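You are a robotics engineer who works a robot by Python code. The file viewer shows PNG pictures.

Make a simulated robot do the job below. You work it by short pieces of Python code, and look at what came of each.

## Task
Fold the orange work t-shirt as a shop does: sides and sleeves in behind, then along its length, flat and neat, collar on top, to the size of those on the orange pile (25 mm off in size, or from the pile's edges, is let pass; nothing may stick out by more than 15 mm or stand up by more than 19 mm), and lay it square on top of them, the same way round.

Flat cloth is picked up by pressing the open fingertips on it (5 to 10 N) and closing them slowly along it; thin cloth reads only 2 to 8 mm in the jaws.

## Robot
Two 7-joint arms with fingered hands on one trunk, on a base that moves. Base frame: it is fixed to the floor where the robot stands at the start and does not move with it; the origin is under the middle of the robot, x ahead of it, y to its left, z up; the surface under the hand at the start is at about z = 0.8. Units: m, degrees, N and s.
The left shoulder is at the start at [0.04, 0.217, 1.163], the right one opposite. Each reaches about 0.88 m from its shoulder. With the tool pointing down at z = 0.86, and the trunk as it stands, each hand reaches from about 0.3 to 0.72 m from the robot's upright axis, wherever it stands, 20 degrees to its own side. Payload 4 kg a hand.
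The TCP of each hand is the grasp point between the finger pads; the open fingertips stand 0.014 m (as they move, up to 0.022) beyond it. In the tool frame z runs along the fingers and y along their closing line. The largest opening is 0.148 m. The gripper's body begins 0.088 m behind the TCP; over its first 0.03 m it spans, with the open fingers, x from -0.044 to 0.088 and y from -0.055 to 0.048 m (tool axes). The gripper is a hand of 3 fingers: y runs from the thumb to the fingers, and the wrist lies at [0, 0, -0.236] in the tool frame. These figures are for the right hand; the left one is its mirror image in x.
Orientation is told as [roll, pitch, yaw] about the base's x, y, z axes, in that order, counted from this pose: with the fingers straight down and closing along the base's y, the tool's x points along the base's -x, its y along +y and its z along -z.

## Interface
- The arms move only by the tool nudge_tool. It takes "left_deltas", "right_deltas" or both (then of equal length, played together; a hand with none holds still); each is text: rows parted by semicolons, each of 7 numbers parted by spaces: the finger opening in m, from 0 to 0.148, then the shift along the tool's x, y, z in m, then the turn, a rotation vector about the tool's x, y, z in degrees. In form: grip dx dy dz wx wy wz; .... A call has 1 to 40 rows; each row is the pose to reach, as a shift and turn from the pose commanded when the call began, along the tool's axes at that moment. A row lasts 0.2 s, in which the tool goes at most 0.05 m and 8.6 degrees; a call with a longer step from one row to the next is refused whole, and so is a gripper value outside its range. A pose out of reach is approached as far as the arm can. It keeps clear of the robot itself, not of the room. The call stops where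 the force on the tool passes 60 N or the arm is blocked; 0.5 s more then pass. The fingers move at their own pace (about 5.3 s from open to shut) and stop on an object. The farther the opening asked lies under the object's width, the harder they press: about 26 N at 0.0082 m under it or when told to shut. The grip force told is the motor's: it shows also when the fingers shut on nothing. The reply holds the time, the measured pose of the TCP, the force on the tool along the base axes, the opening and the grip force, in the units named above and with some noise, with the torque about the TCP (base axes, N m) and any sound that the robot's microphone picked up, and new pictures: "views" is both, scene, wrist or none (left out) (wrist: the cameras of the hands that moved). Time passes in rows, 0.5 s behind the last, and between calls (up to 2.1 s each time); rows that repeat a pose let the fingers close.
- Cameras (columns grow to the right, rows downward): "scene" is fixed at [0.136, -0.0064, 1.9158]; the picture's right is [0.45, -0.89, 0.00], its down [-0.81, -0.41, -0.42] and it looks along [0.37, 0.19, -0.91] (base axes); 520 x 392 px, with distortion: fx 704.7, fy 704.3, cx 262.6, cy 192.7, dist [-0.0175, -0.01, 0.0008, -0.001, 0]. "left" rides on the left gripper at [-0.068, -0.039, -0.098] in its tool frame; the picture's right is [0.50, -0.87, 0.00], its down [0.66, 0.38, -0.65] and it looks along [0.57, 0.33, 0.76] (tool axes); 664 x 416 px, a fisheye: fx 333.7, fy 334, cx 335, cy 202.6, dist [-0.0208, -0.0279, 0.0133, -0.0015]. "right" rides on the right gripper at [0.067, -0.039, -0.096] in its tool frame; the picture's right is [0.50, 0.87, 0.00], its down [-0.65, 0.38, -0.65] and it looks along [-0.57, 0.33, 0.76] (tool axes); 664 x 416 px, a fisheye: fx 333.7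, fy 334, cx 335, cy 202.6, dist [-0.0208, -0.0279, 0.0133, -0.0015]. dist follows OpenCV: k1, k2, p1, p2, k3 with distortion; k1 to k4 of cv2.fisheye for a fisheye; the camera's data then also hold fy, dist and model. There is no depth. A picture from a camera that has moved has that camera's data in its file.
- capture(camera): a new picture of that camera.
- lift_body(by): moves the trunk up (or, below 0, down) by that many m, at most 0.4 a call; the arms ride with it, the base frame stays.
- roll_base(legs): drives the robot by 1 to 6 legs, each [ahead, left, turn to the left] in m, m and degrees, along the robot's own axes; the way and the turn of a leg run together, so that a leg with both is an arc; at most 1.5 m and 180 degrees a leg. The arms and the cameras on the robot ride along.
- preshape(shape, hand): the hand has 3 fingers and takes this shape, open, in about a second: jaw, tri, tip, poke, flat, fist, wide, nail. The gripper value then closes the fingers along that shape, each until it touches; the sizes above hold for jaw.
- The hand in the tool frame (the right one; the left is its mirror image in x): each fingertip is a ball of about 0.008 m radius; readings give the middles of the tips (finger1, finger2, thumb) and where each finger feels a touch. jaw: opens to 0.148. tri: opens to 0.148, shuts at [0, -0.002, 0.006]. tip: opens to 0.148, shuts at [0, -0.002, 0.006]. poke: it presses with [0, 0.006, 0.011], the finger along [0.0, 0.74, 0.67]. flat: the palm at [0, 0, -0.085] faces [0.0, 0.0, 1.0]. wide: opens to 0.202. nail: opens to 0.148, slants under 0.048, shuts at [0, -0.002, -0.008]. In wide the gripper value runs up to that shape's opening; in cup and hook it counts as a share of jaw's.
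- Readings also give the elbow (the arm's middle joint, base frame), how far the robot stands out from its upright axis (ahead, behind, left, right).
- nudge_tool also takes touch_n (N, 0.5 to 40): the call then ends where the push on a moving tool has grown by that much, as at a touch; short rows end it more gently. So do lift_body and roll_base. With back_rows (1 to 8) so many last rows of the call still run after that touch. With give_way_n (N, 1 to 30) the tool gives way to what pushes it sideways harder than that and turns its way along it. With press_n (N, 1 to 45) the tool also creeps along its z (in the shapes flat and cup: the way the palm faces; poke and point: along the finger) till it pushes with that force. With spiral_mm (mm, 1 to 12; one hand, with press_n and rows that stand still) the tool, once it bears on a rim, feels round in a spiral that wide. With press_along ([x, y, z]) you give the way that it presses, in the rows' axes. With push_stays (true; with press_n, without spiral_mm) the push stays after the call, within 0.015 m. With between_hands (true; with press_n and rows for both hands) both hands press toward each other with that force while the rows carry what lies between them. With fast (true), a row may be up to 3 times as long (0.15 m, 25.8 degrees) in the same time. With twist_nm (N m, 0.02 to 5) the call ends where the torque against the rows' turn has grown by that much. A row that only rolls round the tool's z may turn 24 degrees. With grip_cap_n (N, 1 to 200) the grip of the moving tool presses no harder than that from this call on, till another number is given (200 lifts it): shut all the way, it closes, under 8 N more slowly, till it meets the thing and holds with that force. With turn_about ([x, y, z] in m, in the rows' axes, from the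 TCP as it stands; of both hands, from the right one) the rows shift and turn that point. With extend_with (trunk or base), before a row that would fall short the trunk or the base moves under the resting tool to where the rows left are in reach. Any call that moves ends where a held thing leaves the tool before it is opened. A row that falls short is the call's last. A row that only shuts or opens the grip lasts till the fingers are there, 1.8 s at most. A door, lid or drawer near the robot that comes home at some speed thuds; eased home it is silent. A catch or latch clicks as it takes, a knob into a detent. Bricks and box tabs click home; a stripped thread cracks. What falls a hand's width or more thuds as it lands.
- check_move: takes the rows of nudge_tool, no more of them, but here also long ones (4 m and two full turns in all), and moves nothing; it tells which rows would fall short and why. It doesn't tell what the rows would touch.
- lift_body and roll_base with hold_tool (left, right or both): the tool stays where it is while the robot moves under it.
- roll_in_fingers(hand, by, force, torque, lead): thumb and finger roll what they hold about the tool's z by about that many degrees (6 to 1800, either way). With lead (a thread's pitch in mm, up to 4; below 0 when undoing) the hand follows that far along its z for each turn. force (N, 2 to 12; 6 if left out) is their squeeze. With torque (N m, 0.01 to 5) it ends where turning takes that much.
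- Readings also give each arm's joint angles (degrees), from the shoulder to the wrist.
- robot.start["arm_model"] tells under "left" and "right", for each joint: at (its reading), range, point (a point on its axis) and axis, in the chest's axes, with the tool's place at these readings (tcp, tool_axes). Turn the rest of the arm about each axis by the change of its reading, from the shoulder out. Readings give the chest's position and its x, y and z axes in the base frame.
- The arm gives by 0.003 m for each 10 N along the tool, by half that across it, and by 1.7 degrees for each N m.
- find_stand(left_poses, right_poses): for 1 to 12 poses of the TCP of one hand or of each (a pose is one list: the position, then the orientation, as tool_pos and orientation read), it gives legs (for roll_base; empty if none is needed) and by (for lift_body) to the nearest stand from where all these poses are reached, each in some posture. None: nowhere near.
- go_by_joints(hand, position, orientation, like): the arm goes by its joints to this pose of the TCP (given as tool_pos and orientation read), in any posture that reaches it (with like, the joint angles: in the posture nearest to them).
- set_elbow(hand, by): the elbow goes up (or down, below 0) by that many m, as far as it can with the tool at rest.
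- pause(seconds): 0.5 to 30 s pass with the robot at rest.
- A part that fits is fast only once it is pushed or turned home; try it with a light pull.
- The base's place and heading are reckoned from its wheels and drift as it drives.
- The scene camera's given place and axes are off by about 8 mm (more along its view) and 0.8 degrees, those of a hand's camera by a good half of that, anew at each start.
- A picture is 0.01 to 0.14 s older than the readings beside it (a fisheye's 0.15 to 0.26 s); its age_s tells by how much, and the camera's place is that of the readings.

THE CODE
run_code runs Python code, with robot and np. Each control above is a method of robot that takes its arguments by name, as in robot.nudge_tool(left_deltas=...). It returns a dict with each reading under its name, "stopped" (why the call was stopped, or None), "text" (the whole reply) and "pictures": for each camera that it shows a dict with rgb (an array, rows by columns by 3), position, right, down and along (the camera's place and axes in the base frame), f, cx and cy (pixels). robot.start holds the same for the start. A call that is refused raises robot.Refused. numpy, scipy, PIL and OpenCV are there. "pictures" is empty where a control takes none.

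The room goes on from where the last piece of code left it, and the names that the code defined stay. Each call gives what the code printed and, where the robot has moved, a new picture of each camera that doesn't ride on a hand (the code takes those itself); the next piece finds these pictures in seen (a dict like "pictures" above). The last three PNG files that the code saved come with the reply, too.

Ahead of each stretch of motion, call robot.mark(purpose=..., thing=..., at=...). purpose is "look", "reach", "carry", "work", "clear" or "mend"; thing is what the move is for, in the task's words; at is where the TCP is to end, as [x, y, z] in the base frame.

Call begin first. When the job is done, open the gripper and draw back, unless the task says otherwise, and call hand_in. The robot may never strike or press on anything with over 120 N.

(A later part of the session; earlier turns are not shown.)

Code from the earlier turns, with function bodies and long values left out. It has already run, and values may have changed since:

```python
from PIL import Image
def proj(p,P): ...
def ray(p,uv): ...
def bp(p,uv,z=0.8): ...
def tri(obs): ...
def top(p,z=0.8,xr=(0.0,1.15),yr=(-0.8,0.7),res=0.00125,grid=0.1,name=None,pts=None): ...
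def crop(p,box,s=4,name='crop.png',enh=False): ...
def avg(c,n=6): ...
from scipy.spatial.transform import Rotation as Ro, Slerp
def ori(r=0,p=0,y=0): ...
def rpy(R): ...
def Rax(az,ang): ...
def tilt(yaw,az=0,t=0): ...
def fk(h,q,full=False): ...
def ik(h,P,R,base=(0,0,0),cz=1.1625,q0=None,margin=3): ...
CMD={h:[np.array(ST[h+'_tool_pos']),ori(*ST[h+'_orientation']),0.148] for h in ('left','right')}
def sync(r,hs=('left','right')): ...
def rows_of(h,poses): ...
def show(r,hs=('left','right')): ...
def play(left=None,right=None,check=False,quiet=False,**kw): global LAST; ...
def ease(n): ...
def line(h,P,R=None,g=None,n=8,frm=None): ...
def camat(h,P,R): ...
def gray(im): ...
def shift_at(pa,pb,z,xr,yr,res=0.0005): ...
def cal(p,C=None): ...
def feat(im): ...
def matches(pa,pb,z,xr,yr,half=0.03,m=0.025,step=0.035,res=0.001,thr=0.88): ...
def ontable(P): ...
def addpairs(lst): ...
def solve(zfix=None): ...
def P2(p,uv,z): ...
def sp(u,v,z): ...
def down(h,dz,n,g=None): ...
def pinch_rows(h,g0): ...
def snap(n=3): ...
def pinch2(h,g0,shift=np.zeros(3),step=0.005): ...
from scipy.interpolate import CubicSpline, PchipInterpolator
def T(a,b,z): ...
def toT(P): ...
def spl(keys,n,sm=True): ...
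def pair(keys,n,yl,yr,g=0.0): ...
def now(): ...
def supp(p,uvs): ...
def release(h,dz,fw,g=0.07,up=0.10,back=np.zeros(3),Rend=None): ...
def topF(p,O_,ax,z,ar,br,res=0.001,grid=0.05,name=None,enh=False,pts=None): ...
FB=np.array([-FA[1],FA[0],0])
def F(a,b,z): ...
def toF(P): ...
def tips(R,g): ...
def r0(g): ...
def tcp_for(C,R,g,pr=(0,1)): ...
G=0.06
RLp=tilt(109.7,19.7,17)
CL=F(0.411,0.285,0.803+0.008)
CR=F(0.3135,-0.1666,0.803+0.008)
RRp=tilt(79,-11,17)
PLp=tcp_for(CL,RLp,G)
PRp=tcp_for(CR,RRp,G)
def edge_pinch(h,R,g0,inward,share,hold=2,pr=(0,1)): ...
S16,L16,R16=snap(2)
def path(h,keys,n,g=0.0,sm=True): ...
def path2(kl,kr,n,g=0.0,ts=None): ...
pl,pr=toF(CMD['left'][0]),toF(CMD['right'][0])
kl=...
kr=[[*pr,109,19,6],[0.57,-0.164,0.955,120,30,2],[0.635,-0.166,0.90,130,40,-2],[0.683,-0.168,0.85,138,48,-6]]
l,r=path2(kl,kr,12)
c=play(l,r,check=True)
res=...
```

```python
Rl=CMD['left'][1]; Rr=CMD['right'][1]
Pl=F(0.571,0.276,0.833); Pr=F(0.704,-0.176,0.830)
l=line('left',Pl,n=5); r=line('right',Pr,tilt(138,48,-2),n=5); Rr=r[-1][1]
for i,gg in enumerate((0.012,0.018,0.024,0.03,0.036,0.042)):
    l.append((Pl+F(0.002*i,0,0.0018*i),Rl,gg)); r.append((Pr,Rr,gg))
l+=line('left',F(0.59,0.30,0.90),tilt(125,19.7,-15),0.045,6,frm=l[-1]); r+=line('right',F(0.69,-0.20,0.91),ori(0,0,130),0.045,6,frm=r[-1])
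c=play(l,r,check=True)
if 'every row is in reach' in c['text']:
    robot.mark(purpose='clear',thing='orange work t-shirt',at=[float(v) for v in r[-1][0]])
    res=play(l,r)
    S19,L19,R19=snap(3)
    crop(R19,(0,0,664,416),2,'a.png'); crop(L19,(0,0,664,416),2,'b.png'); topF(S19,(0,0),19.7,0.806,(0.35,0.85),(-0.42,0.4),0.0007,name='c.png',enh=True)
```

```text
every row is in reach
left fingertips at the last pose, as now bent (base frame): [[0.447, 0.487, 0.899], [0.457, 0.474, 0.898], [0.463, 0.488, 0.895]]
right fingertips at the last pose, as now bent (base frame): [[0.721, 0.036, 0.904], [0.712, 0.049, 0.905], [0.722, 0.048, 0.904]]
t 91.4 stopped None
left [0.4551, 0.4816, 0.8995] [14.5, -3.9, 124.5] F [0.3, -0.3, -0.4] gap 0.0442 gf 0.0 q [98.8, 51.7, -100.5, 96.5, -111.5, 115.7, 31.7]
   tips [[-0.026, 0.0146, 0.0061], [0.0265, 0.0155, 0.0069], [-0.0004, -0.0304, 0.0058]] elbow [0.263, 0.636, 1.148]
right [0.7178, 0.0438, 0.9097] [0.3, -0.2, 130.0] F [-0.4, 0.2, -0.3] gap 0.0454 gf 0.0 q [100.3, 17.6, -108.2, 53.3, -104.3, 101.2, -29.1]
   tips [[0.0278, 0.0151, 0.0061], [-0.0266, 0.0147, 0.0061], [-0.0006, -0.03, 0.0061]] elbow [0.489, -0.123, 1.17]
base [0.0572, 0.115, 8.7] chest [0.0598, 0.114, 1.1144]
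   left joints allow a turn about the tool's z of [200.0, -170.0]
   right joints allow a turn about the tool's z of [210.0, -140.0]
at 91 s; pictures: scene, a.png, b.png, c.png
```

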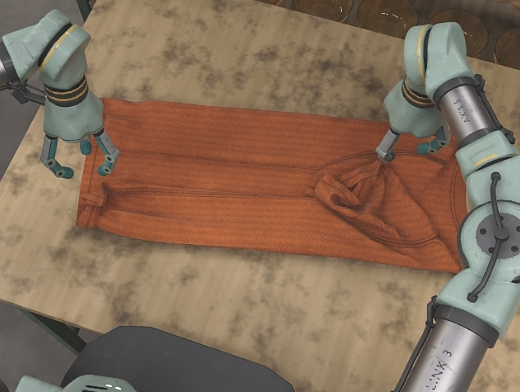

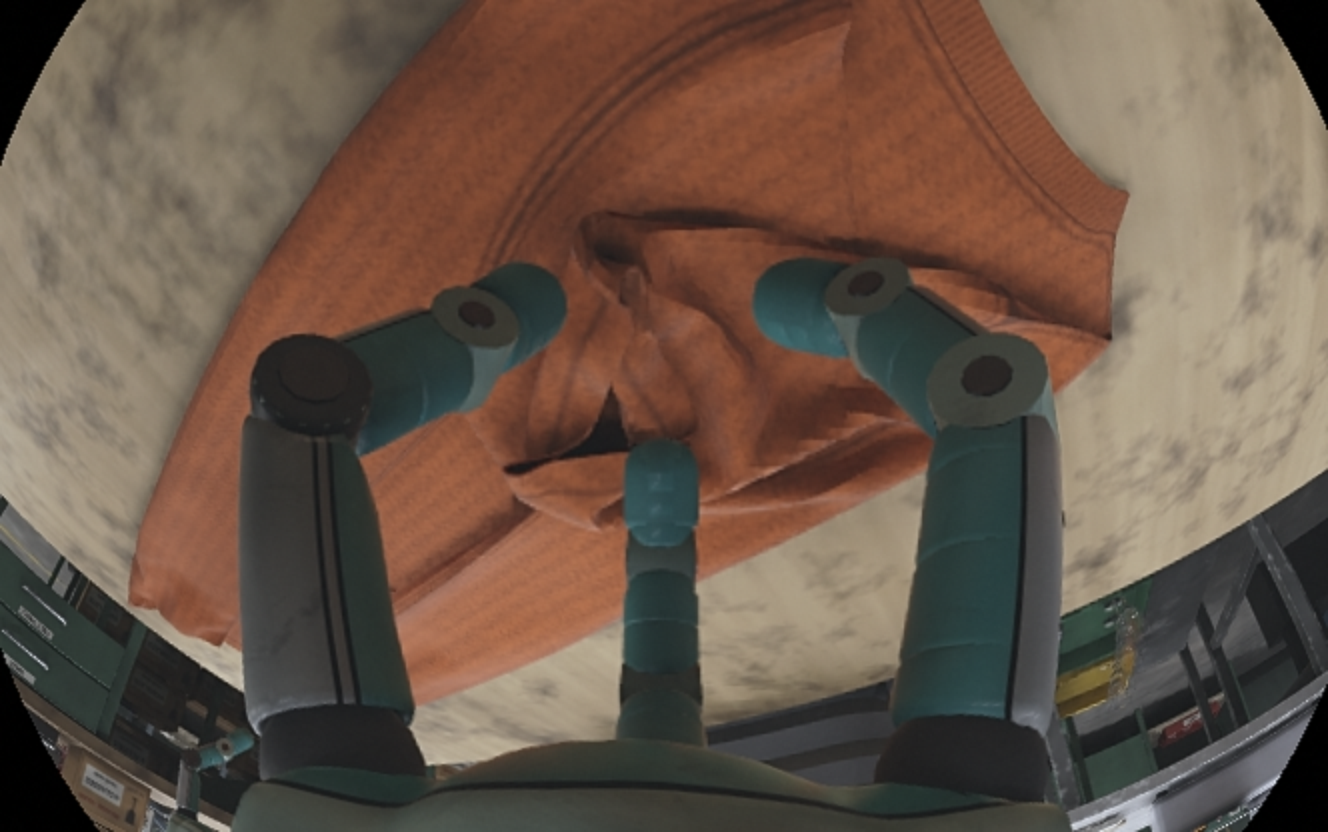

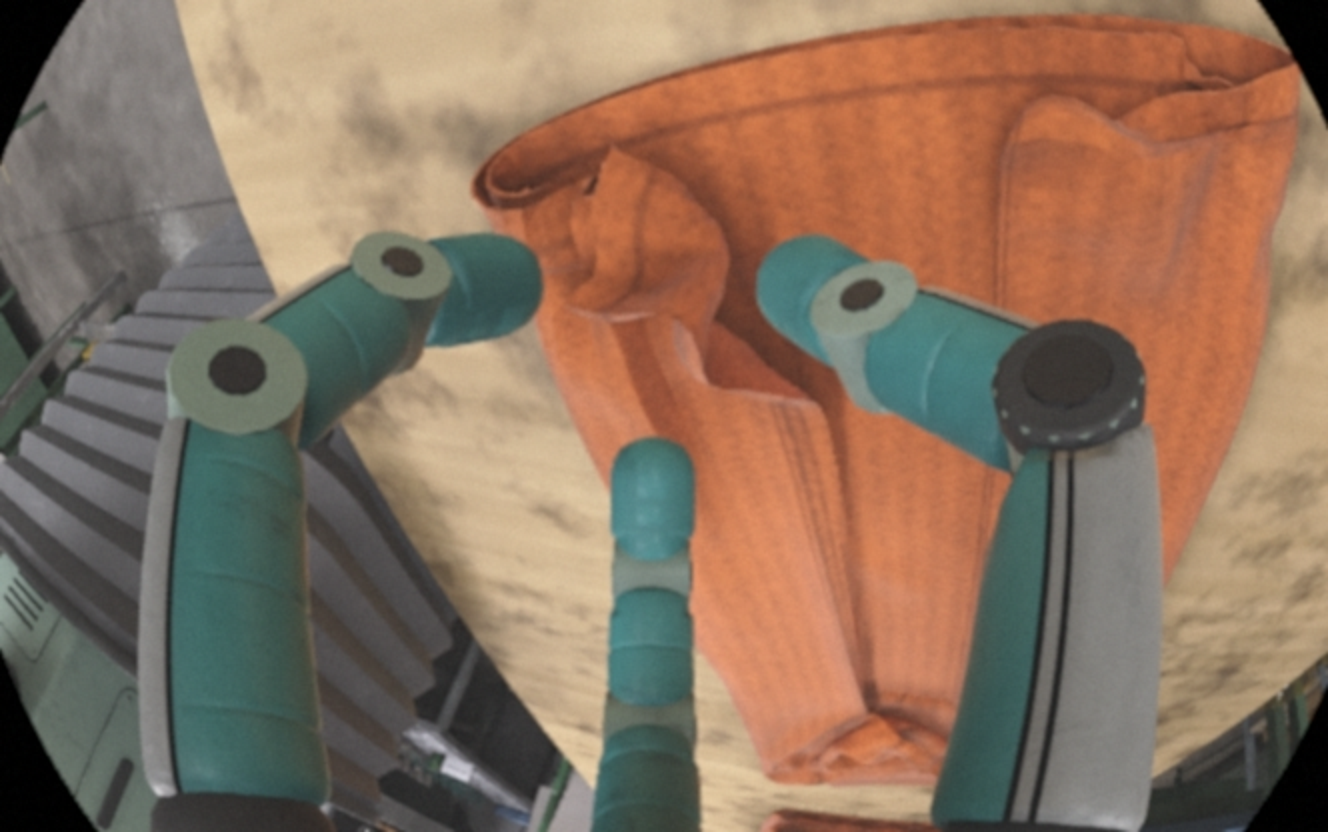

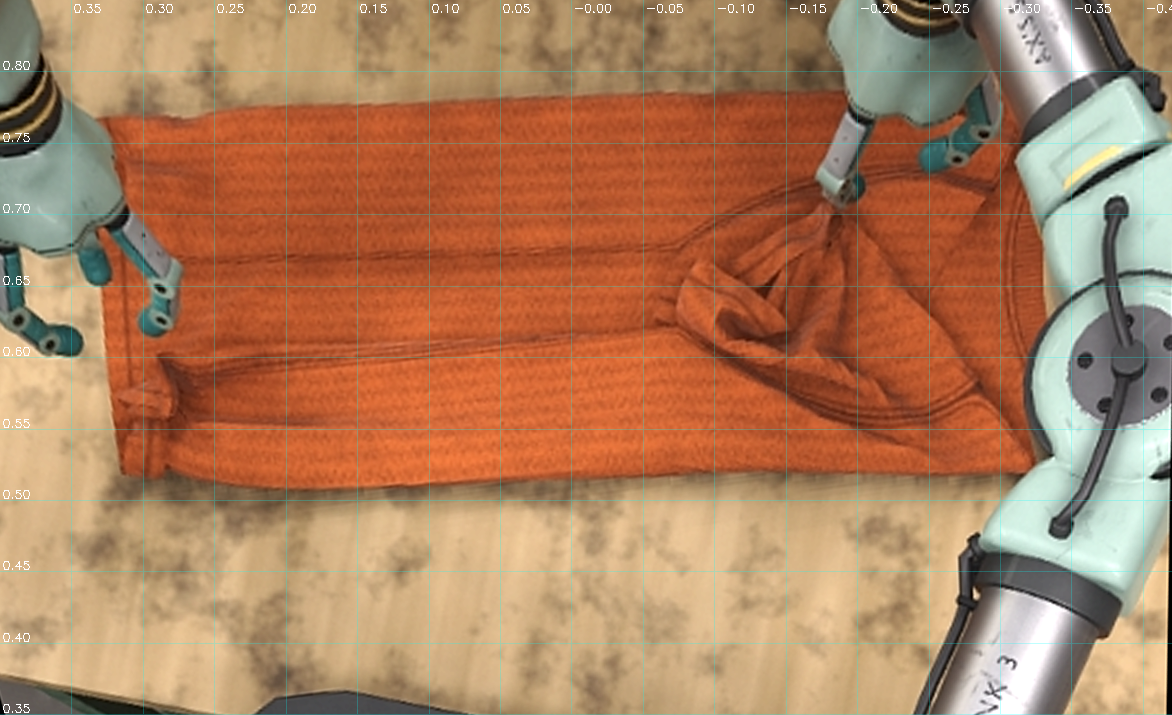

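```python
S19=avg('scene',10); S19['cam']='scene'; R19=avg('right',6); R19['cam']='right'; L19=avg('left',6); L19['cam']='left'
def enh2(im):
    g=im.astype(float); lo,hi=np.percentile(g[...,0],[0.5,99.7]); v=np.clip((g[...,0]-lo)/(hi-lo),0,1)**0.9*255
    return np.clip(0.5*g/np.maximum(g[...,:1],1)*v[...,None]+0.5*v[...,None],0,255).astype(np.uint8)
a=topF(S19,(0,0),19.7,0.816,(0.5,0.78),(-0.32,-0.04),0.0004,0.02)
b=topF(R19,(0,0),19.7,0.816,(0.5,0.78),(-0.32,-0.04),0.0004,0.02)
Image.fromarray(np.hstack([enh2(a),enh2(b)])).save('a.png')
a=topF(S19,(0,0),19.7,0.816,(0.49,0.65),(0.2,0.36),0.00025,0.02)
b=topF(L19,(0,0),19.7,0.816,(0.49,0.65),(0.2,0.36),0.00025,0.02)
Image.fromarray(np.hstack([enh2(a),enh2(b)])).save('b.png')
crop(R19,(215,85,415,285),5,'c.png',True)
```

```text
at 91 s; pictures: a.png, b.png, c.png
```

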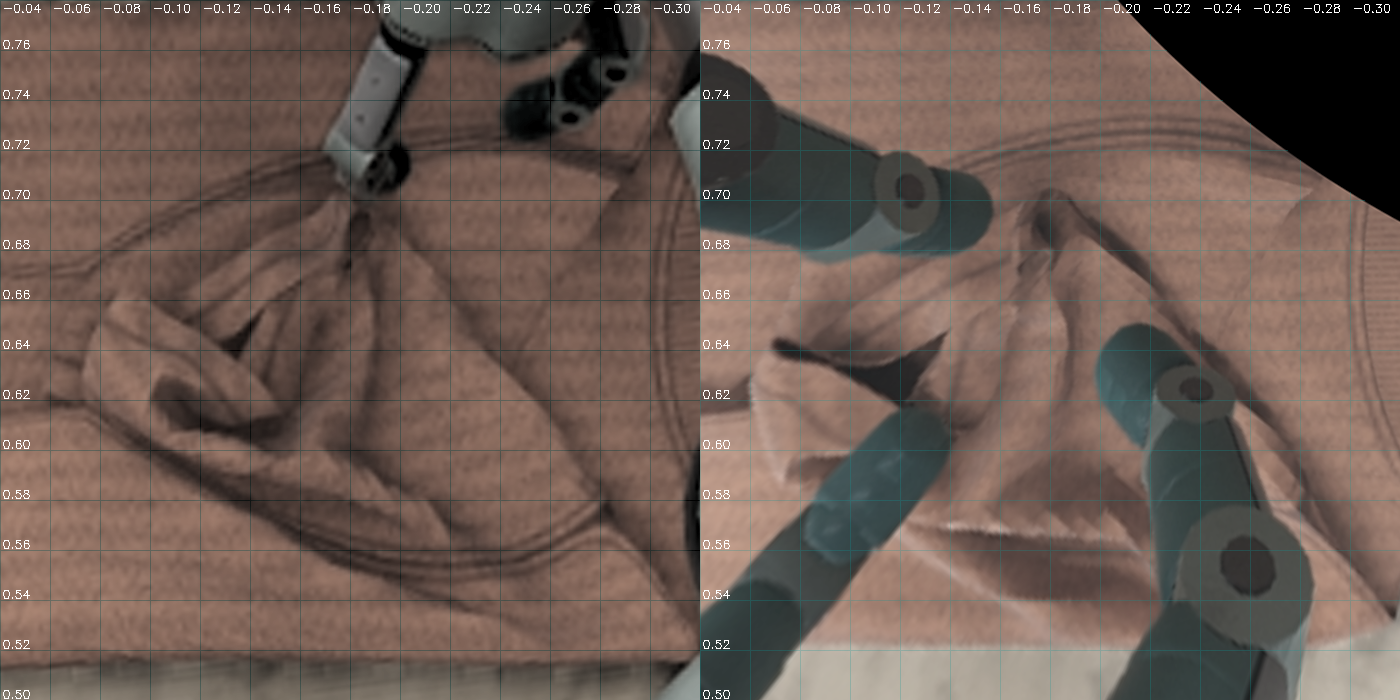

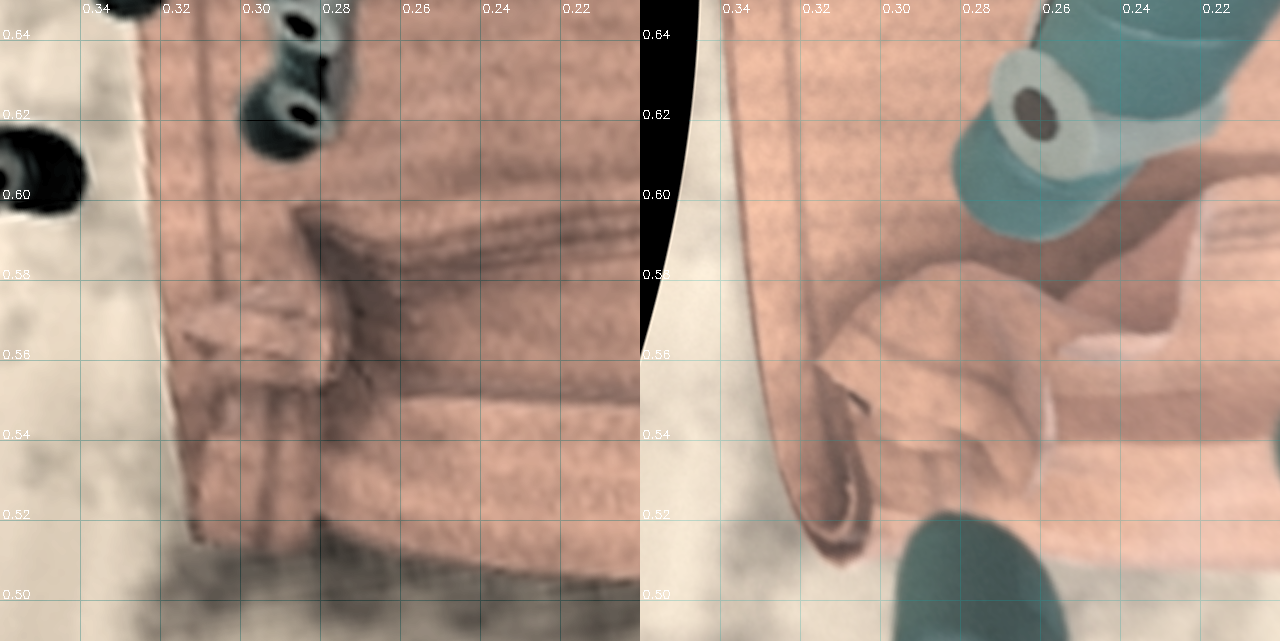

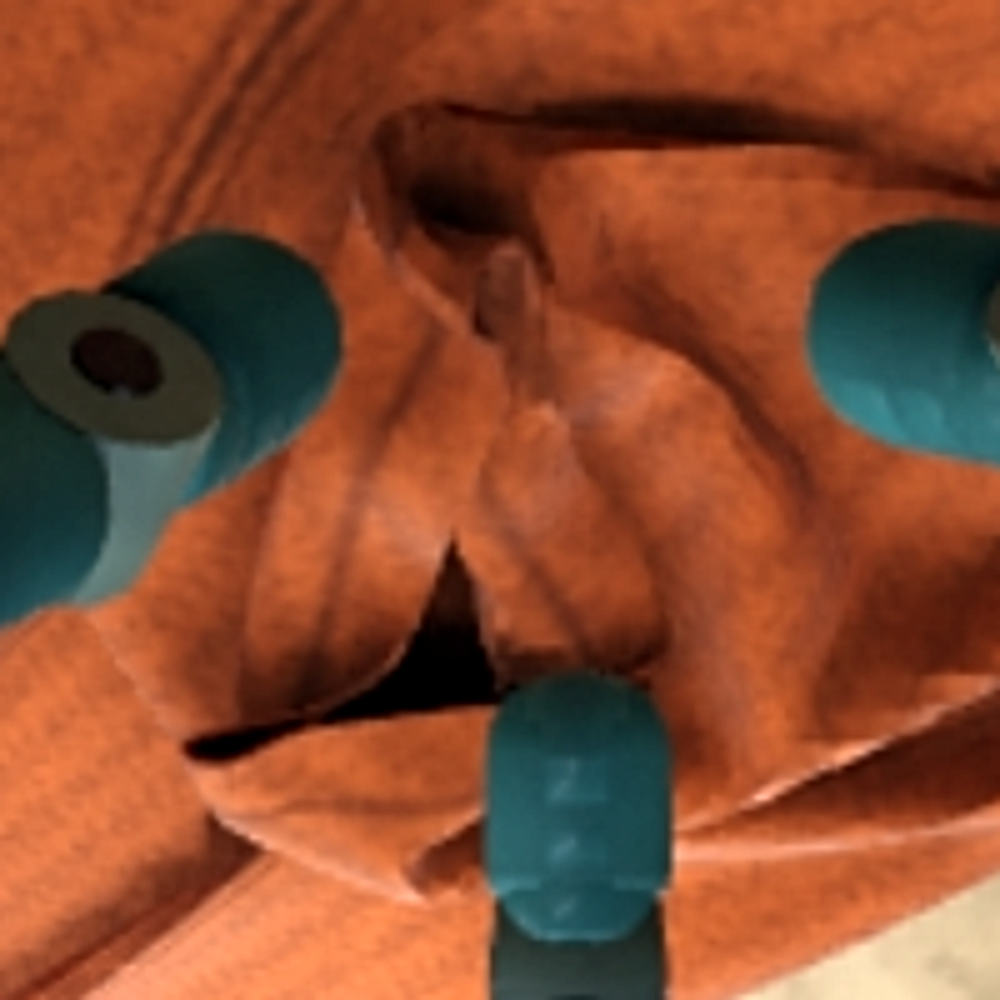

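```python
def spread_pose(A,az,za,zs,g,yaw,frame=F,off=19.7):
    "one tip rests at A with its underside at za; the other two lie toward az with their undersides at zs"
    t=np.degrees(np.arcsin(np.clip((zs-za)/(1.5*r0(g)),-.5,.5))); R=tilt(yaw,az+off,t); tp=tips(R,g)
    d=np.array([np.cos(np.radians(az+off)),np.sin(np.radians(az+off)),0]); i=np.argmin(tp@d)
    return (frame(A[0],A[1],za+0.008)-tp[i],R,float(g))
gs=np.arange(0.02,0.1481,0.00533)
sl=[spread_pose((0.531,0.235),27,0.8045,0.8085,min(g,0.125),76.7) for g in gs]
sr=[spread_pose((0.574,-0.165),14,0.8060,0.8105,min(g,0.148),63.7) for g in gs]
def approach(h,pose,up,n):
    P,R,g=pose; o=line(h,P+[0,0,up],R,g,n); return o+[(P+[0,0,up*s],R,g) for s in (0.55,0.22,0.06,0)]
l=approach('left',sl[0],0.03,10)+sl[1:]; r=approach('right',sr[0],0.035,10)+sr[1:]
print(len(l)); c=play(l,r,check=True)
if 'every row is in reach' in c['text']:
    robot.mark(purpose='work',thing='orange work t-shirt',at=[float(v) for v in r[-1][0]])
    res=play(l,r)
    S20,L20,R20=snap(3)
    crop(R20,(0,0,664,416),2,'a.png'); crop(L20,(0,0,664,416),2,'b.png'); topF(S20,(0,0),19.7,0.806,(0.35,0.85),(-0.42,0.4),0.0007,name='c.png',enh=True)
```

```text
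38
every row is in reach
left fingertips at the last pose, as now bent (base frame): [[0.461, 0.481, 0.815], [0.449, 0.43, 0.814], [0.499, 0.445, 0.815]]
right fingertips at the last pose, as now bent (base frame): [[0.639, 0.066, 0.816], [0.663, 0.114, 0.817], [0.692, 0.07, 0.817]]
t 100.2 stopped None
left [0.4692, 0.4516, 0.8208] [-1.0, -2.0, 76.7] F [-0.5, 0.0, 0.6] gap 0.1252 gf 0.0 q [92.0, 51.7, -103.6, 111.7, -124.1, 94.2, 10.1]
   tips [[-0.0616, 0.0355, 0.0066], [0.0605, 0.0351, 0.0061], [0.0, -0.0699, 0.0062]] elbow [0.265, 0.636, 1.117]
right [0.6644, 0.0833, 0.823] [-0.9, -1.8, 63.6] F [-0.3, -0.5, 0.5] gap 0.1473 gf 0.2 q [89.6, 21.4, -99.9, 72.7, -116.4, 93.5, 58.6]
   tips [[0.0707, 0.0407, 0.0064], [-0.071, 0.0418, 0.0062], [0.0004, -0.0824, 0.0058]] elbow [0.49, -0.146, 1.108]
base [0.0572, 0.115, 8.7] chest [0.0592, 0.1137, 1.1145]
   left joints allow a turn about the tool's z of [190.0, -190.0]
   right joints allow a turn about the tool's z of [130.0, -230.0]
at 100 s; pictures: scene, a.png, b.png, c.png
```

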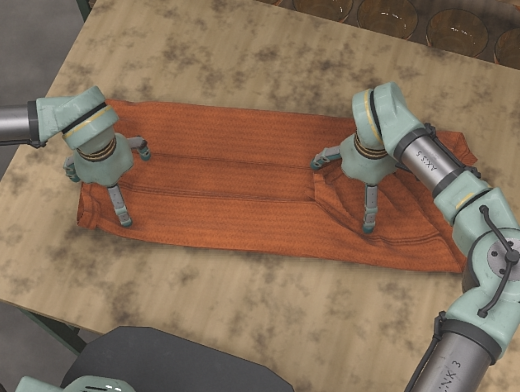

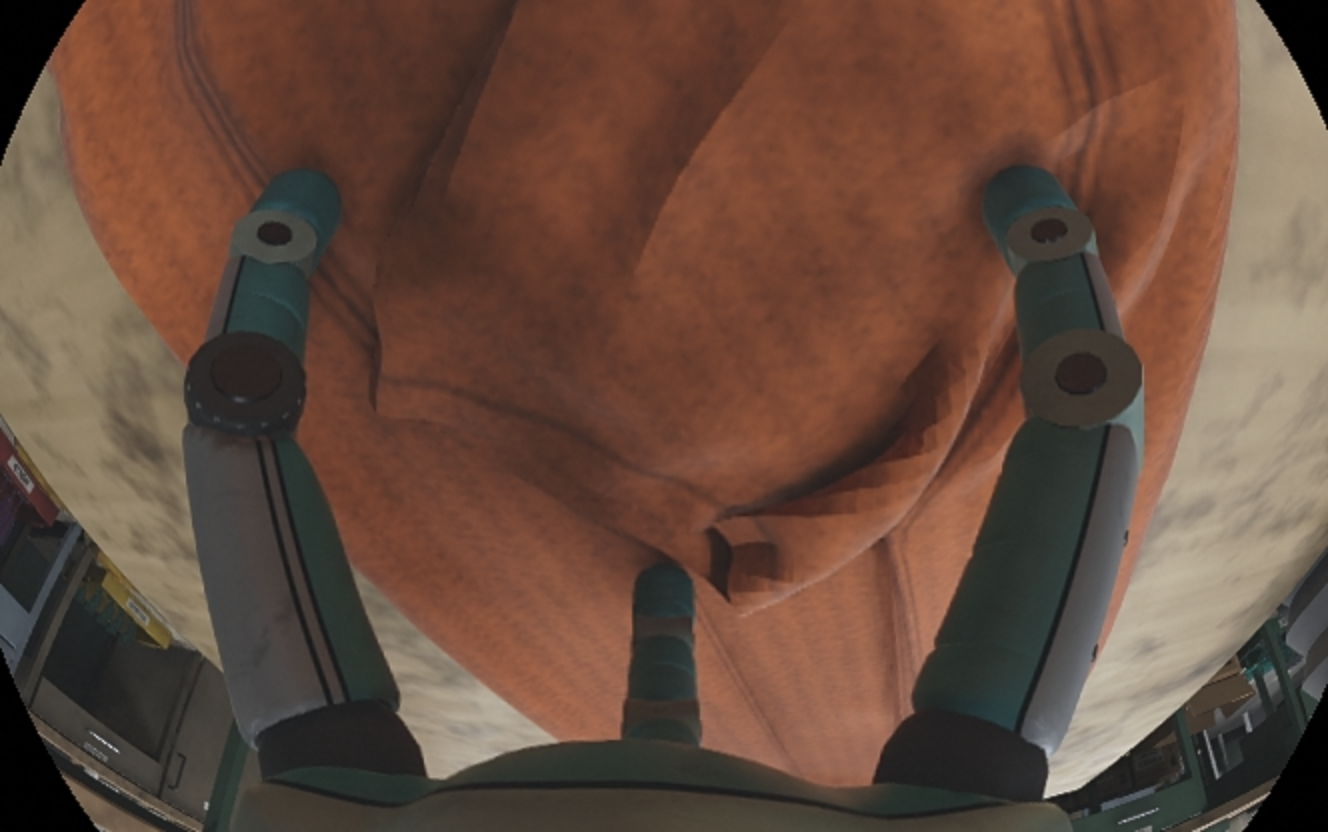

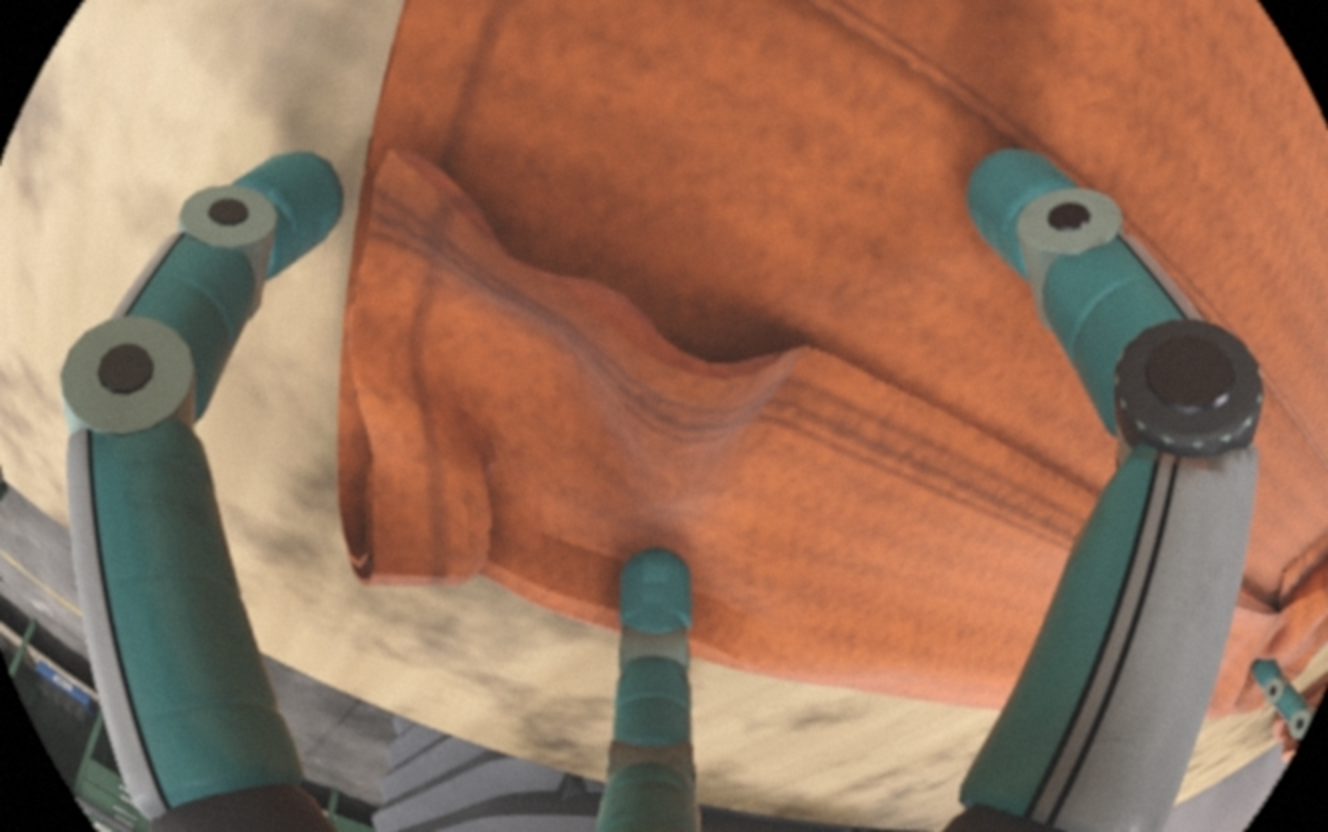

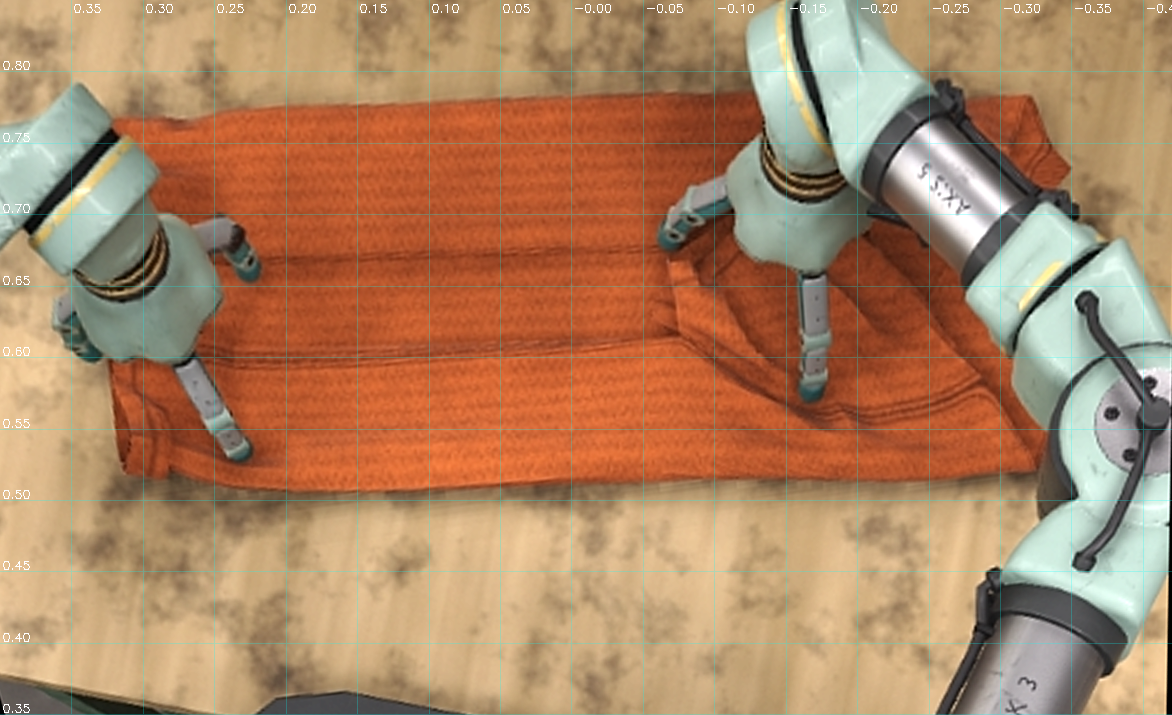

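```python
def Rz(a): return Ro.from_euler('z',a,degrees=True).as_matrix()
piv=CMD['left'][0].copy(); ANG=-16
def rot(P,a=ANG): return piv+Rz(a)@(np.array(P)-piv)
cn={k:rot(F(*v,0.803)) for k,v in dict(hemN=(0.517,0.322),hemF=(0.767,0.33),shN=(0.52,-0.325),shF=(0.783,-0.32),foldN=(0.512,0),foldF=(0.783,0)).items()}
print({k:toT(v).round(3)[:2].tolist() for k,v in cn.items()})
aG=19.7+ANG; GA=Rz(aG)@[1.,0,0]; GB=Rz(aG)@[0,1.,0]
Ps=CMD['right'][0].copy(); Ps[2]=0.8205
sl=[(piv*[1,1,0]+[0,0,0.8195],Rz(ANG*s)@CMD['left'][1],0.125) for s in np.r_[0,0,ease(14)]]
sr=[(rot(Ps,ANG*s),ori(0,0,63.7+ANG*s),0.148) for s in np.r_[0,0,ease(14)]]
# later poses, only checked
up=np.array([0,0,1.]); g=0.07
hl=(cn['hemF']-GA*0.0-GB*0.05+up*0.022,tilt(aG+90,aG,15),g); hr=(cn['hemN']+GA*0.03-GB*0.05+up*0.022,tilt(aG+90,aG,15),g)
ml=(cn['foldF']+up*0.27,tilt(aG+90,aG-20,20),0); mr=(cn['foldN']+GA*0.03+up*0.27,tilt(aG+90,aG+30,15),0)
el=(cn['shF']+GB*0.05+up*0.04,tilt(aG+90,aG-45,35),0); er=(cn['shN']+GA*0.03+GB*0.05+up*0.04,tilt(aG+90,aG+70,20),0)
w=lambda p,dz=0.1:(p[0]+up*dz,p[1],p[2])
c=play([sl[-1],w(sl[-1]),w(hl),hl,ml,el],[sr[-1],w(sr[-1]),w(hr),hr,mr,er],check=True)
```

```text
{'hemN': [0.46, 0.437], 'hemF': [0.71, 0.423], 'shN': [0.407, -0.208], 'shF': [0.669, -0.226], 'foldN': [0.427, 0.117], 'foldF': [0.697, 0.093]}
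right hand would fall short: row 3, 4, 5 (row 3: joint 2 at its end (1 is at the shoulder); short by 0.051 m and 5.0 degrees; another posture of the arm reaches the last pose; with extend_with the robot looks for a place from which the rows are in reach)
left fingertips at the last pose, as now bent (base frame): [[0.666, -0.023, 0.799], [0.662, -0.135, 0.848], [0.758, -0.064, 0.866]]
right fingertips at the last pose, as now bent (base frame): [[0.427, -0.16, 0.809], [0.415, -0.026, 0.855], [0.543, -0.087, 0.847]]
at 100 s; pictures: scene
```

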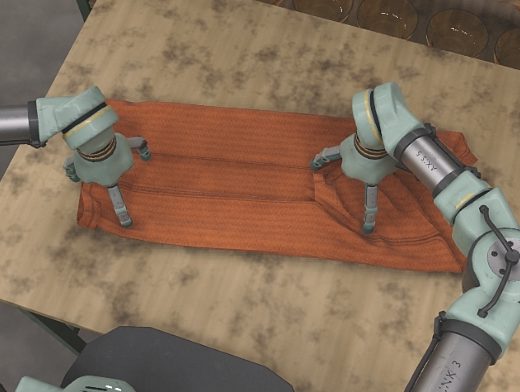

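```python
print(toT(CMD['left'][0]),toT(CMD['right'][0]),CMD['left'][2],CMD['right'][2])
def plan(ANG,sh,bshift):
    f=lambda P: piv+Rz(ANG)@(np.array(P)-piv)+sh
    cn={k:f(F(*v,0.803)) for k,v in dict(hemN=(0.517,0.322),hemF=(0.767,0.33),shN=(0.52,-0.325),shF=(0.783,-0.32),foldN=(0.512,0),foldF=(0.783,0),tipF=(0.733,-0.355),tipN=(0.58,-0.36)).items()}
    print({k:toT(v).round(3)[:2].tolist() for k,v in cn.items()})
    aG=19.7+ANG; GA=Rz(aG)@[1.,0,0]; GB=Rz(aG)@[0,1.,0]
    s0=(f(piv),Rz(ANG)@CMD['left'][1],0.125); s1=(f(Ps),ori(0,0,63.7+ANG),0.148)
    hl=(cn['hemF']+GA*0.005-GB*0.05+up*0.022,tilt(aG+90,aG,15),g); hr=(cn['hemN']+GA*0.035-GB*0.05+up*0.022,tilt(aG+90,aG,15),g)
    ml=(cn['foldF']+up*0.27,tilt(aG+90,aG,15),0); mr=(cn['foldN']+GA*0.03+up*0.27,tilt(aG+90,aG+20,15),0)
    el=(cn['shF']+GB*0.05+up*0.04-bshift,tilt(aG+90,aG-30,15),0); er=(cn['shN']+GA*0.03+GB*0.05+up*0.04-bshift,tilt(aG+90,aG+70,20),0)
    c=play([s0,w(s0),w(hl),hl,ml,el],[s1,w(s1),w(hr),hr,mr,er],check=True)
plan(-16,T(0,-0.085,0),T(0,-0.2,0))
plan(-16,T(0.0,-0.10,0),T(0,-0.25,0))
plan(-20,T(0.0,-0.11,0),T(0,-0.25,0))
```

```text
[0.5318383  0.37531091 0.82116233] [ 0.6690196  -0.01790021  0.82299592] 0.125 0.14791999999999994
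{'hemN': [0.46, 0.352], 'hemF': [0.71, 0.338], 'shN': [0.407, -0.293], 'shF': [0.669, -0.311], 'foldN': [0.427, 0.032], 'foldF': [0.697, 0.008], 'tipF': [0.616, -0.341], 'tipN': [0.464, -0.333]}
every row is in reach
left fingertips at the last pose, as now bent (base frame): [[0.64, 0.099, 0.821], [0.646, -0.022, 0.837], [0.745, 0.047, 0.853]]
right fingertips at the last pose, as now bent (base frame): [[0.409, -0.046, 0.809], [0.398, 0.088, 0.855], [0.525, 0.027, 0.847]]
{'hemN': [0.46, 0.337], 'hemF': [0.71, 0.323], 'shN': [0.407, -0.308], 'shF': [0.669, -0.326], 'foldN': [0.427, 0.017], 'foldF': [0.697, -0.007], 'tipF': [0.616, -0.356], 'tipN': [0.464, -0.348]}
every row is in reach
left fingertips at the last pose, as now bent (base frame): [[0.635, 0.134, 0.821], [0.64, 0.013, 0.837], [0.739, 0.081, 0.853]]
right fingertips at the last pose, as now bent (base frame): [[0.404, -0.011, 0.809], [0.392, 0.123, 0.855], [0.52, 0.061, 0.847]]
{'hemN': [0.465, 0.332], 'hemF': [0.713, 0.3], 'shN': [0.366, -0.308], 'shF': [0.627, -0.344], 'foldN': [0.409, 0.014], 'foldF': [0.677, -0.028], 'tipF': [0.572, -0.371], 'tipN': [0.42, -0.352]}
right hand would fall short: row 6 (row 6: joint 4 at its end (1 is at the shoulder); short by 0.082 m and 5.0 degrees; the last pose is in reach with the trunk moved by 0.05 m; with extend_with the robot looks for a place from which the rows are in reach)
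left fingertips at the last pose, as now bent (base frame): [[0.603, 0.112, 0.821], [0.6, -0.009, 0.837], [0.704, 0.052, 0.853]]
right fingertips at the last pose, as now bent (base frame): [[0.363, -0.017, 0.809], [0.361, 0.118, 0.855], [0.484, 0.047, 0.847]]
at 100 s; pictures: scene
```

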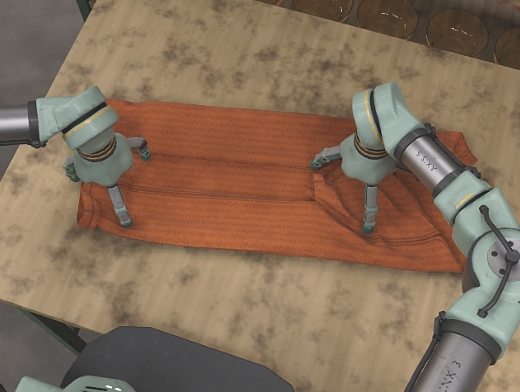

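```python
ANG=-16; SHF=T(0,-0.085,0)
def mv(P,s=1): return piv+Rz(ANG*s)@(np.array(P)-piv)+SHF*s
ss=np.r_[0,0,0,ease(15)]
Pl0=piv.copy(); Pl0[2]=0.8195; Ps[2]=0.8205
sl=[(mv(Pl0,s),Rz(ANG*s)@CMD['left'][1],0.125) for s in ss]
sr=[(mv(Ps,s),ori(0,0,63.7+ANG*s),0.148) for s in ss]
robot.mark(purpose='work',thing='orange work t-shirt',at=[float(v) for v in sr[-1][0]])
res=play(sl,sr,press_n=5)
S21,L21,R21=snap(3)
crop(R21,(0,0,664,416),2,'a.png'); crop(L21,(0,0,664,416),2,'b.png'); topF(S21,(0,0),3.7,0.806,(0.3,0.85),(-0.35,0.5),0.0007,name='c.png',enh=True)
```

```text
t 104.5 stopped None
left [0.482, 0.3673, 0.8181] [-0.8, -1.3, 60.7] F [-0.4, 1.6, 5.4] gap 0.1243 gf 0.1 q [91.2, 40.5, -103.0, 111.6, -123.5, 93.6, 5.5]
   tips [[-0.0616, 0.0355, 0.0066], [0.0611, 0.0361, 0.0044], [0.0, -0.0699, 0.0062]] elbow [0.32, 0.59, 1.115]
right [0.5691, -0.0402, 0.8181] [0.1, 0.2, 47.7] F [0.8, 1.6, 4.9] gap 0.1476 gf 0.0 q [89.3, 44.8, -100.0, 104.7, -122.2, 95.8, 82.4]
   tips [[0.0707, 0.0407, 0.0064], [-0.071, 0.0418, 0.0062], [0.0004, -0.0824, 0.0058]] elbow [0.441, -0.286, 1.107]
base [0.0572, 0.1151, 8.7] chest [0.0585, 0.1131, 1.1145]
   left joints allow a turn about the tool's z of [190.0, -190.0]
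   right joints allow a turn about the tool's z of [120.0, -260.0]
at 105 s; pictures: scene, a.png, b.png, c.png
```

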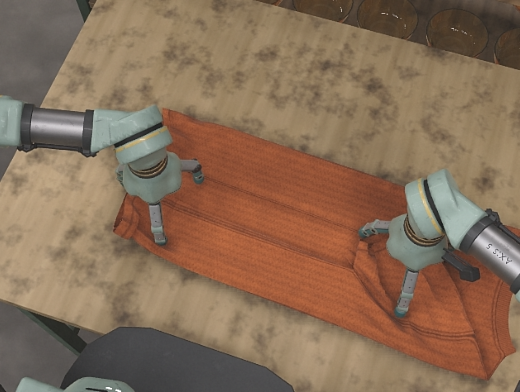

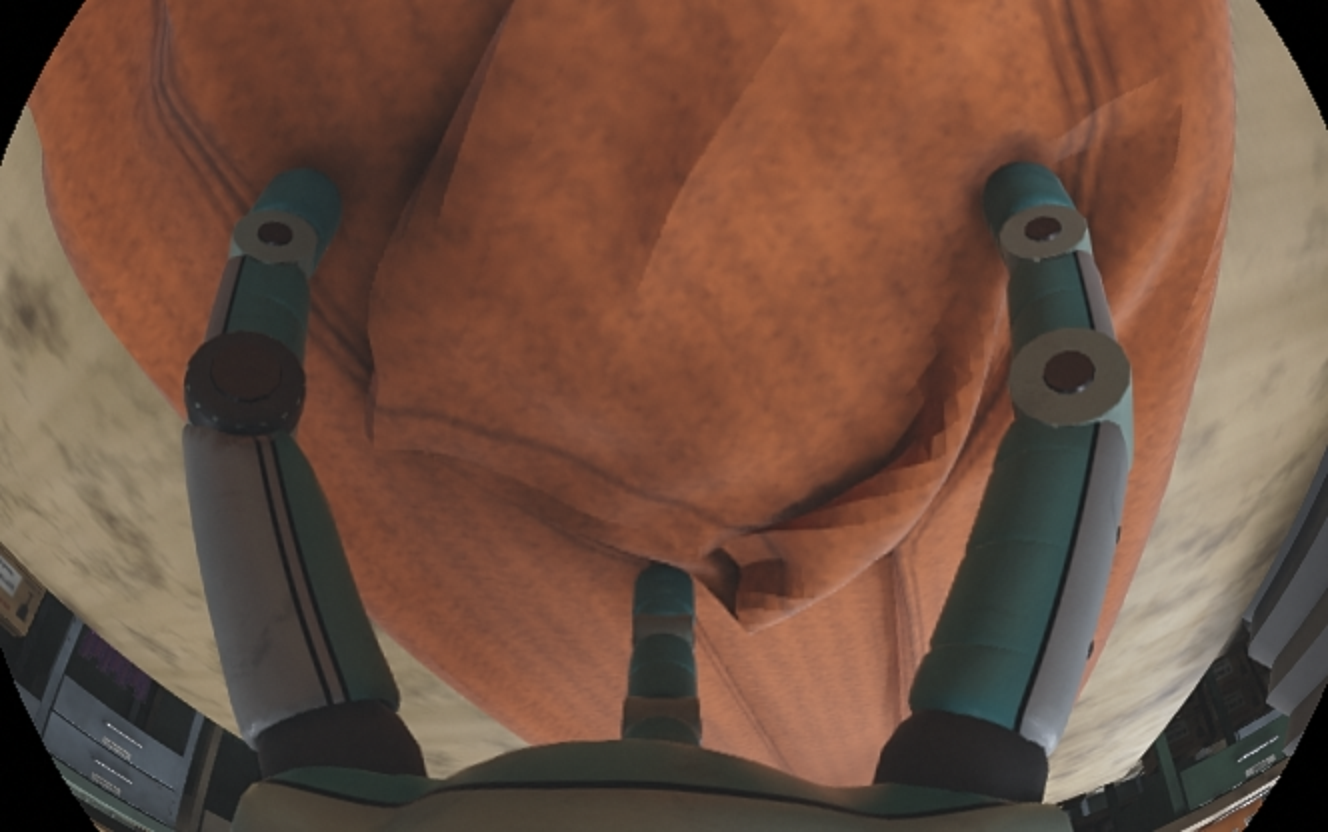

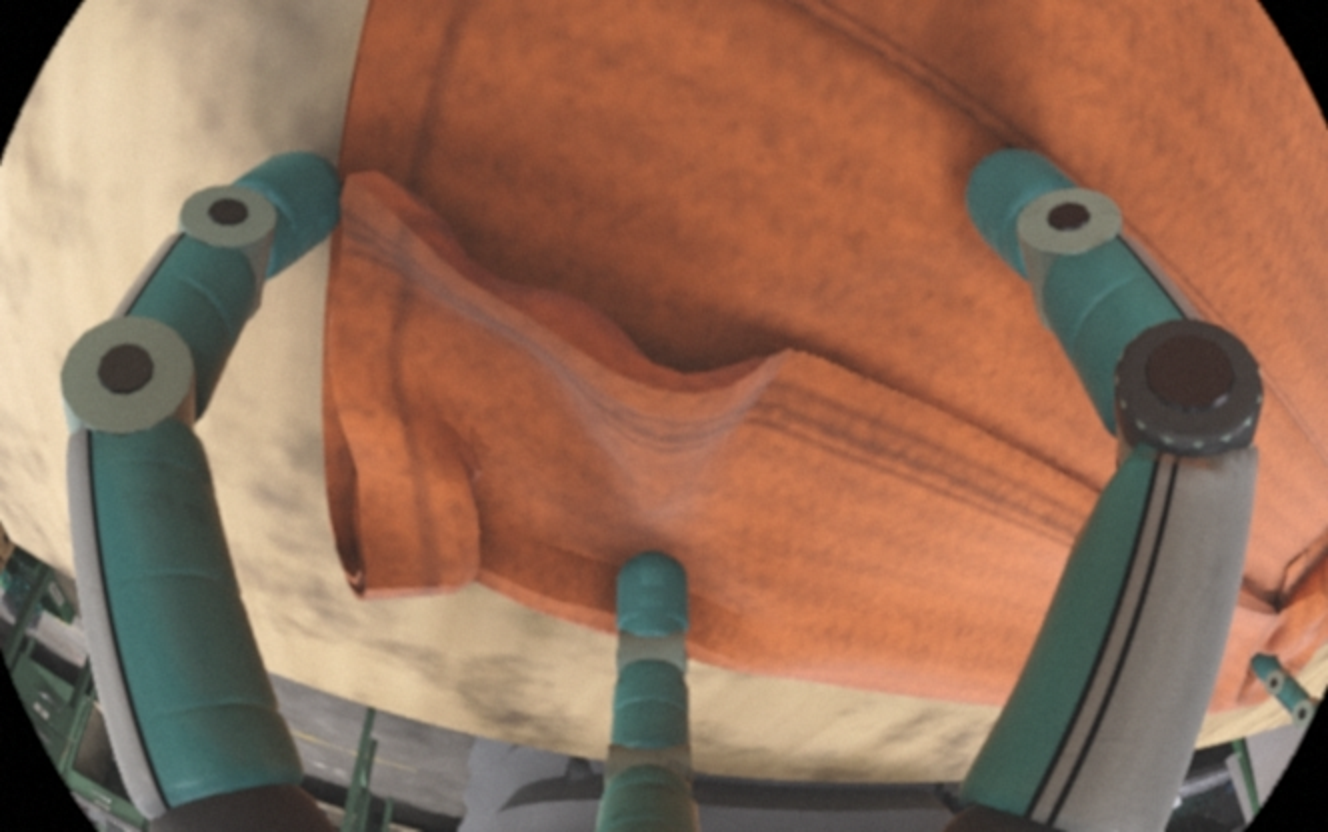

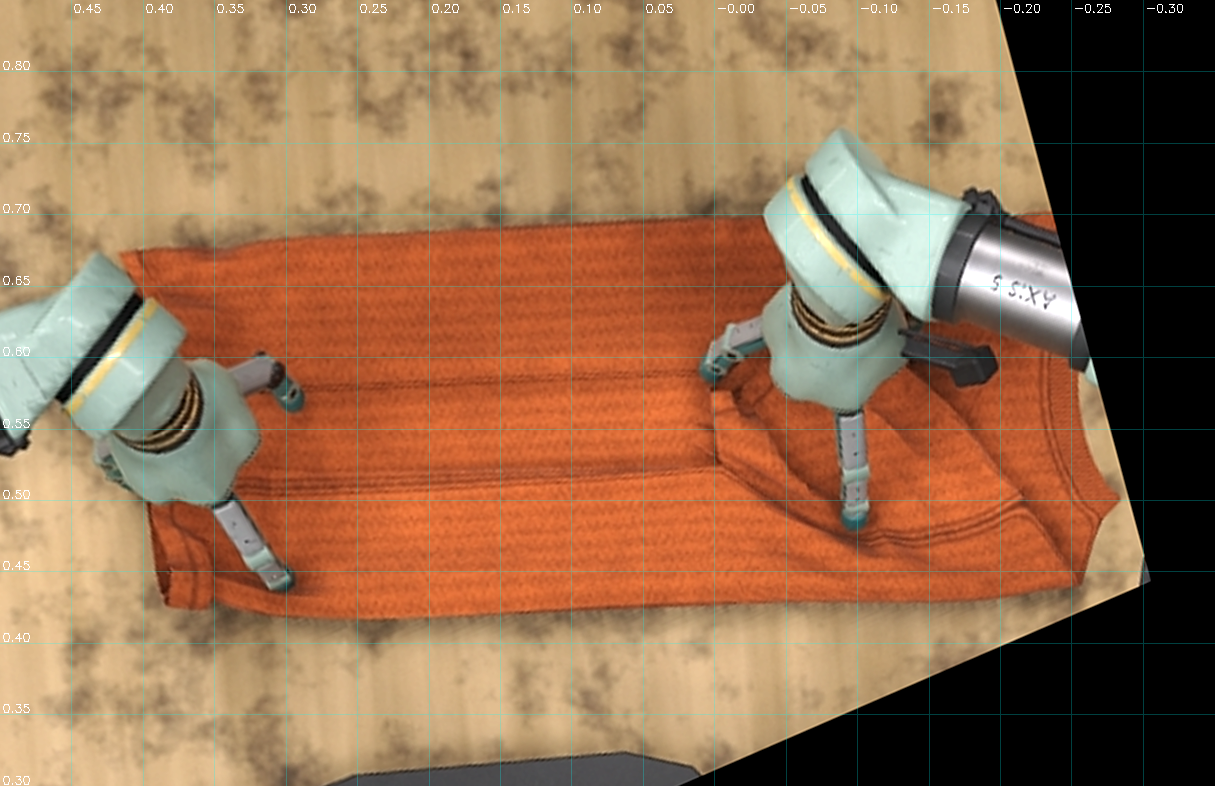

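```python
aH=6.2; HA=Rz(aH)@[1.,0,0]; HB=Rz(aH)@[0,1.,0]
def H(a,b,z): return HA*a+HB*b+np.array([0,0,z])
def toH(P): return np.array([np.dot(P,HA),np.dot(P,HB),P[2]])
def Gf(a,b,z=0.8): return Rz(3.7)@np.array([a,b,z])
for nm,v in dict(hemF=(0.673,0.416),hemN=(0.425,0.385),far1=(0.683,0.3),far2=(0.698,0),far3=(0.70,-0.23),near1=(0.417,0.25),near2=(0.428,0),shN=(0.44,-0.257),tipN=(0.502,-0.283),pitB=(0.523,-0.003)).items(): print(nm,toH(Gf(*v)).round(3))
G4=0.065; R4=tilt(aH+90,aH,16)
PL4=tcp_for(H(0.675,0.337,0.8055+0.008),R4,G4); PR4=tcp_for(H(0.456,0.318,0.8055+0.008),R4,G4)
def rise(h,dzs=(0.008,0.028)): P,R,g=CMD[h]; return [(P+[0,0,d],R,g) for d in dzs]
l=rise('left'); r=rise('right')
def via(h,frm,mid,end,R,g,n):
    Ps_=spl([frm[0],mid,end],n); sl_=Slerp([0,1],Ro.from_matrix([frm[1],R]))
    return [(p,sl_(min(s,1)).as_matrix(),g) for p,s in zip(Ps_,ease(n))]
l+=via('left',l[-1],(l[-1][0]+PL4)/2+[0,0,0.05],PL4+[0,0,0.065],R4,G4,15)
r+=via('right',r[-1],(r[-1][0]+PR4)/2+[0,0,0.07],PR4+[0,0,0.065],R4,G4,15)
c=play(l+[(PL4,R4,G4)],r+[(PR4,R4,G4)],check=True)
if 'every row is in reach' in c['text']:
    robot.mark(purpose='reach',thing='orange work t-shirt',at=[float(v) for v in PR4])
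    res=play(l,r)
    S22,L22,R22=snap(3)
    a=topF(L22,(0,0),aH,0.808,(0.38,0.76),(0.14,0.46),0.0005,0.02); b=topF(R22,(0,0),aH,0.808,(0.38,0.76),(0.14,0.46),0.0005,0.02,enh=True)
    Image.fromarray(np.hstack([a,b])).save('a.png'); crop(R22,(0,0,664,416),2,'b.png'); topF(S22,(0,0),aH,0.806,(0.3,0.85),(-0.37,0.48),0.0007,name='c.png',enh=True)
```

```text
hemF [0.691 0.386 0.8  ]
hemN [0.441 0.366 0.8  ]
far1 [0.695 0.27  0.8  ]
far2 [ 0.697 -0.03   0.8  ]
far3 [ 0.689 -0.26   0.8  ]
near1 [0.428 0.232 0.8  ]
near2 [ 0.428 -0.019  0.8  ]
shN [ 0.428 -0.276  0.8  ]
tipN [ 0.489 -0.305  0.8  ]
pitB [ 0.522 -0.026  0.8  ]
every row is in reach
left fingertips at the last pose, as now bent (base frame): [[0.615, 0.468, 0.809], [0.626, 0.346, 0.809], [0.721, 0.418, 0.839]]
right fingertips at the last pose, as now bent (base frame): [[0.406, 0.292, 0.805], [0.391, 0.433, 0.805], [0.516, 0.376, 0.84]]
t 108.5 stopped None
left [0.652, 0.4098, 0.8894] [-16.5, 0.0, 96.1] F [-0.5, 0.3, -0.6] gap 0.0641 gf 0.1 q [93.0, 33.5, -94.5, 83.0, -126.7, 90.9, 21.3]
   tips [[-0.0352, 0.0207, 0.0061], [0.0347, 0.0198, 0.0059], [-0.0002, -0.0404, 0.0057]] elbow [0.35, 0.556, 1.13]
right [0.4359, 0.3673, 0.8871] [-16.1, 0.0, 96.1] F [-0.6, -2.4, 0.4] gap 0.0638 gf 0.0 q [99.5, -17.4, -99.3, 86.8, -126.9, 100.1, 77.0]
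   tips [[0.0353, 0.0195, 0.0056], [-0.035, 0.0197, 0.0065], [0.0004, -0.0412, 0.0059]] elbow [0.438, 0.092, 1.166]
base [0.0572, 0.115, 8.7] chest [0.0591, 0.1151, 1.1144]
   left joints allow a turn about the tool's z of [200.0, -170.0]
   right joints allow a turn about the tool's z of [120.0, -250.0]
at 108 s; pictures: scene, a.png, b.png, c.png
```

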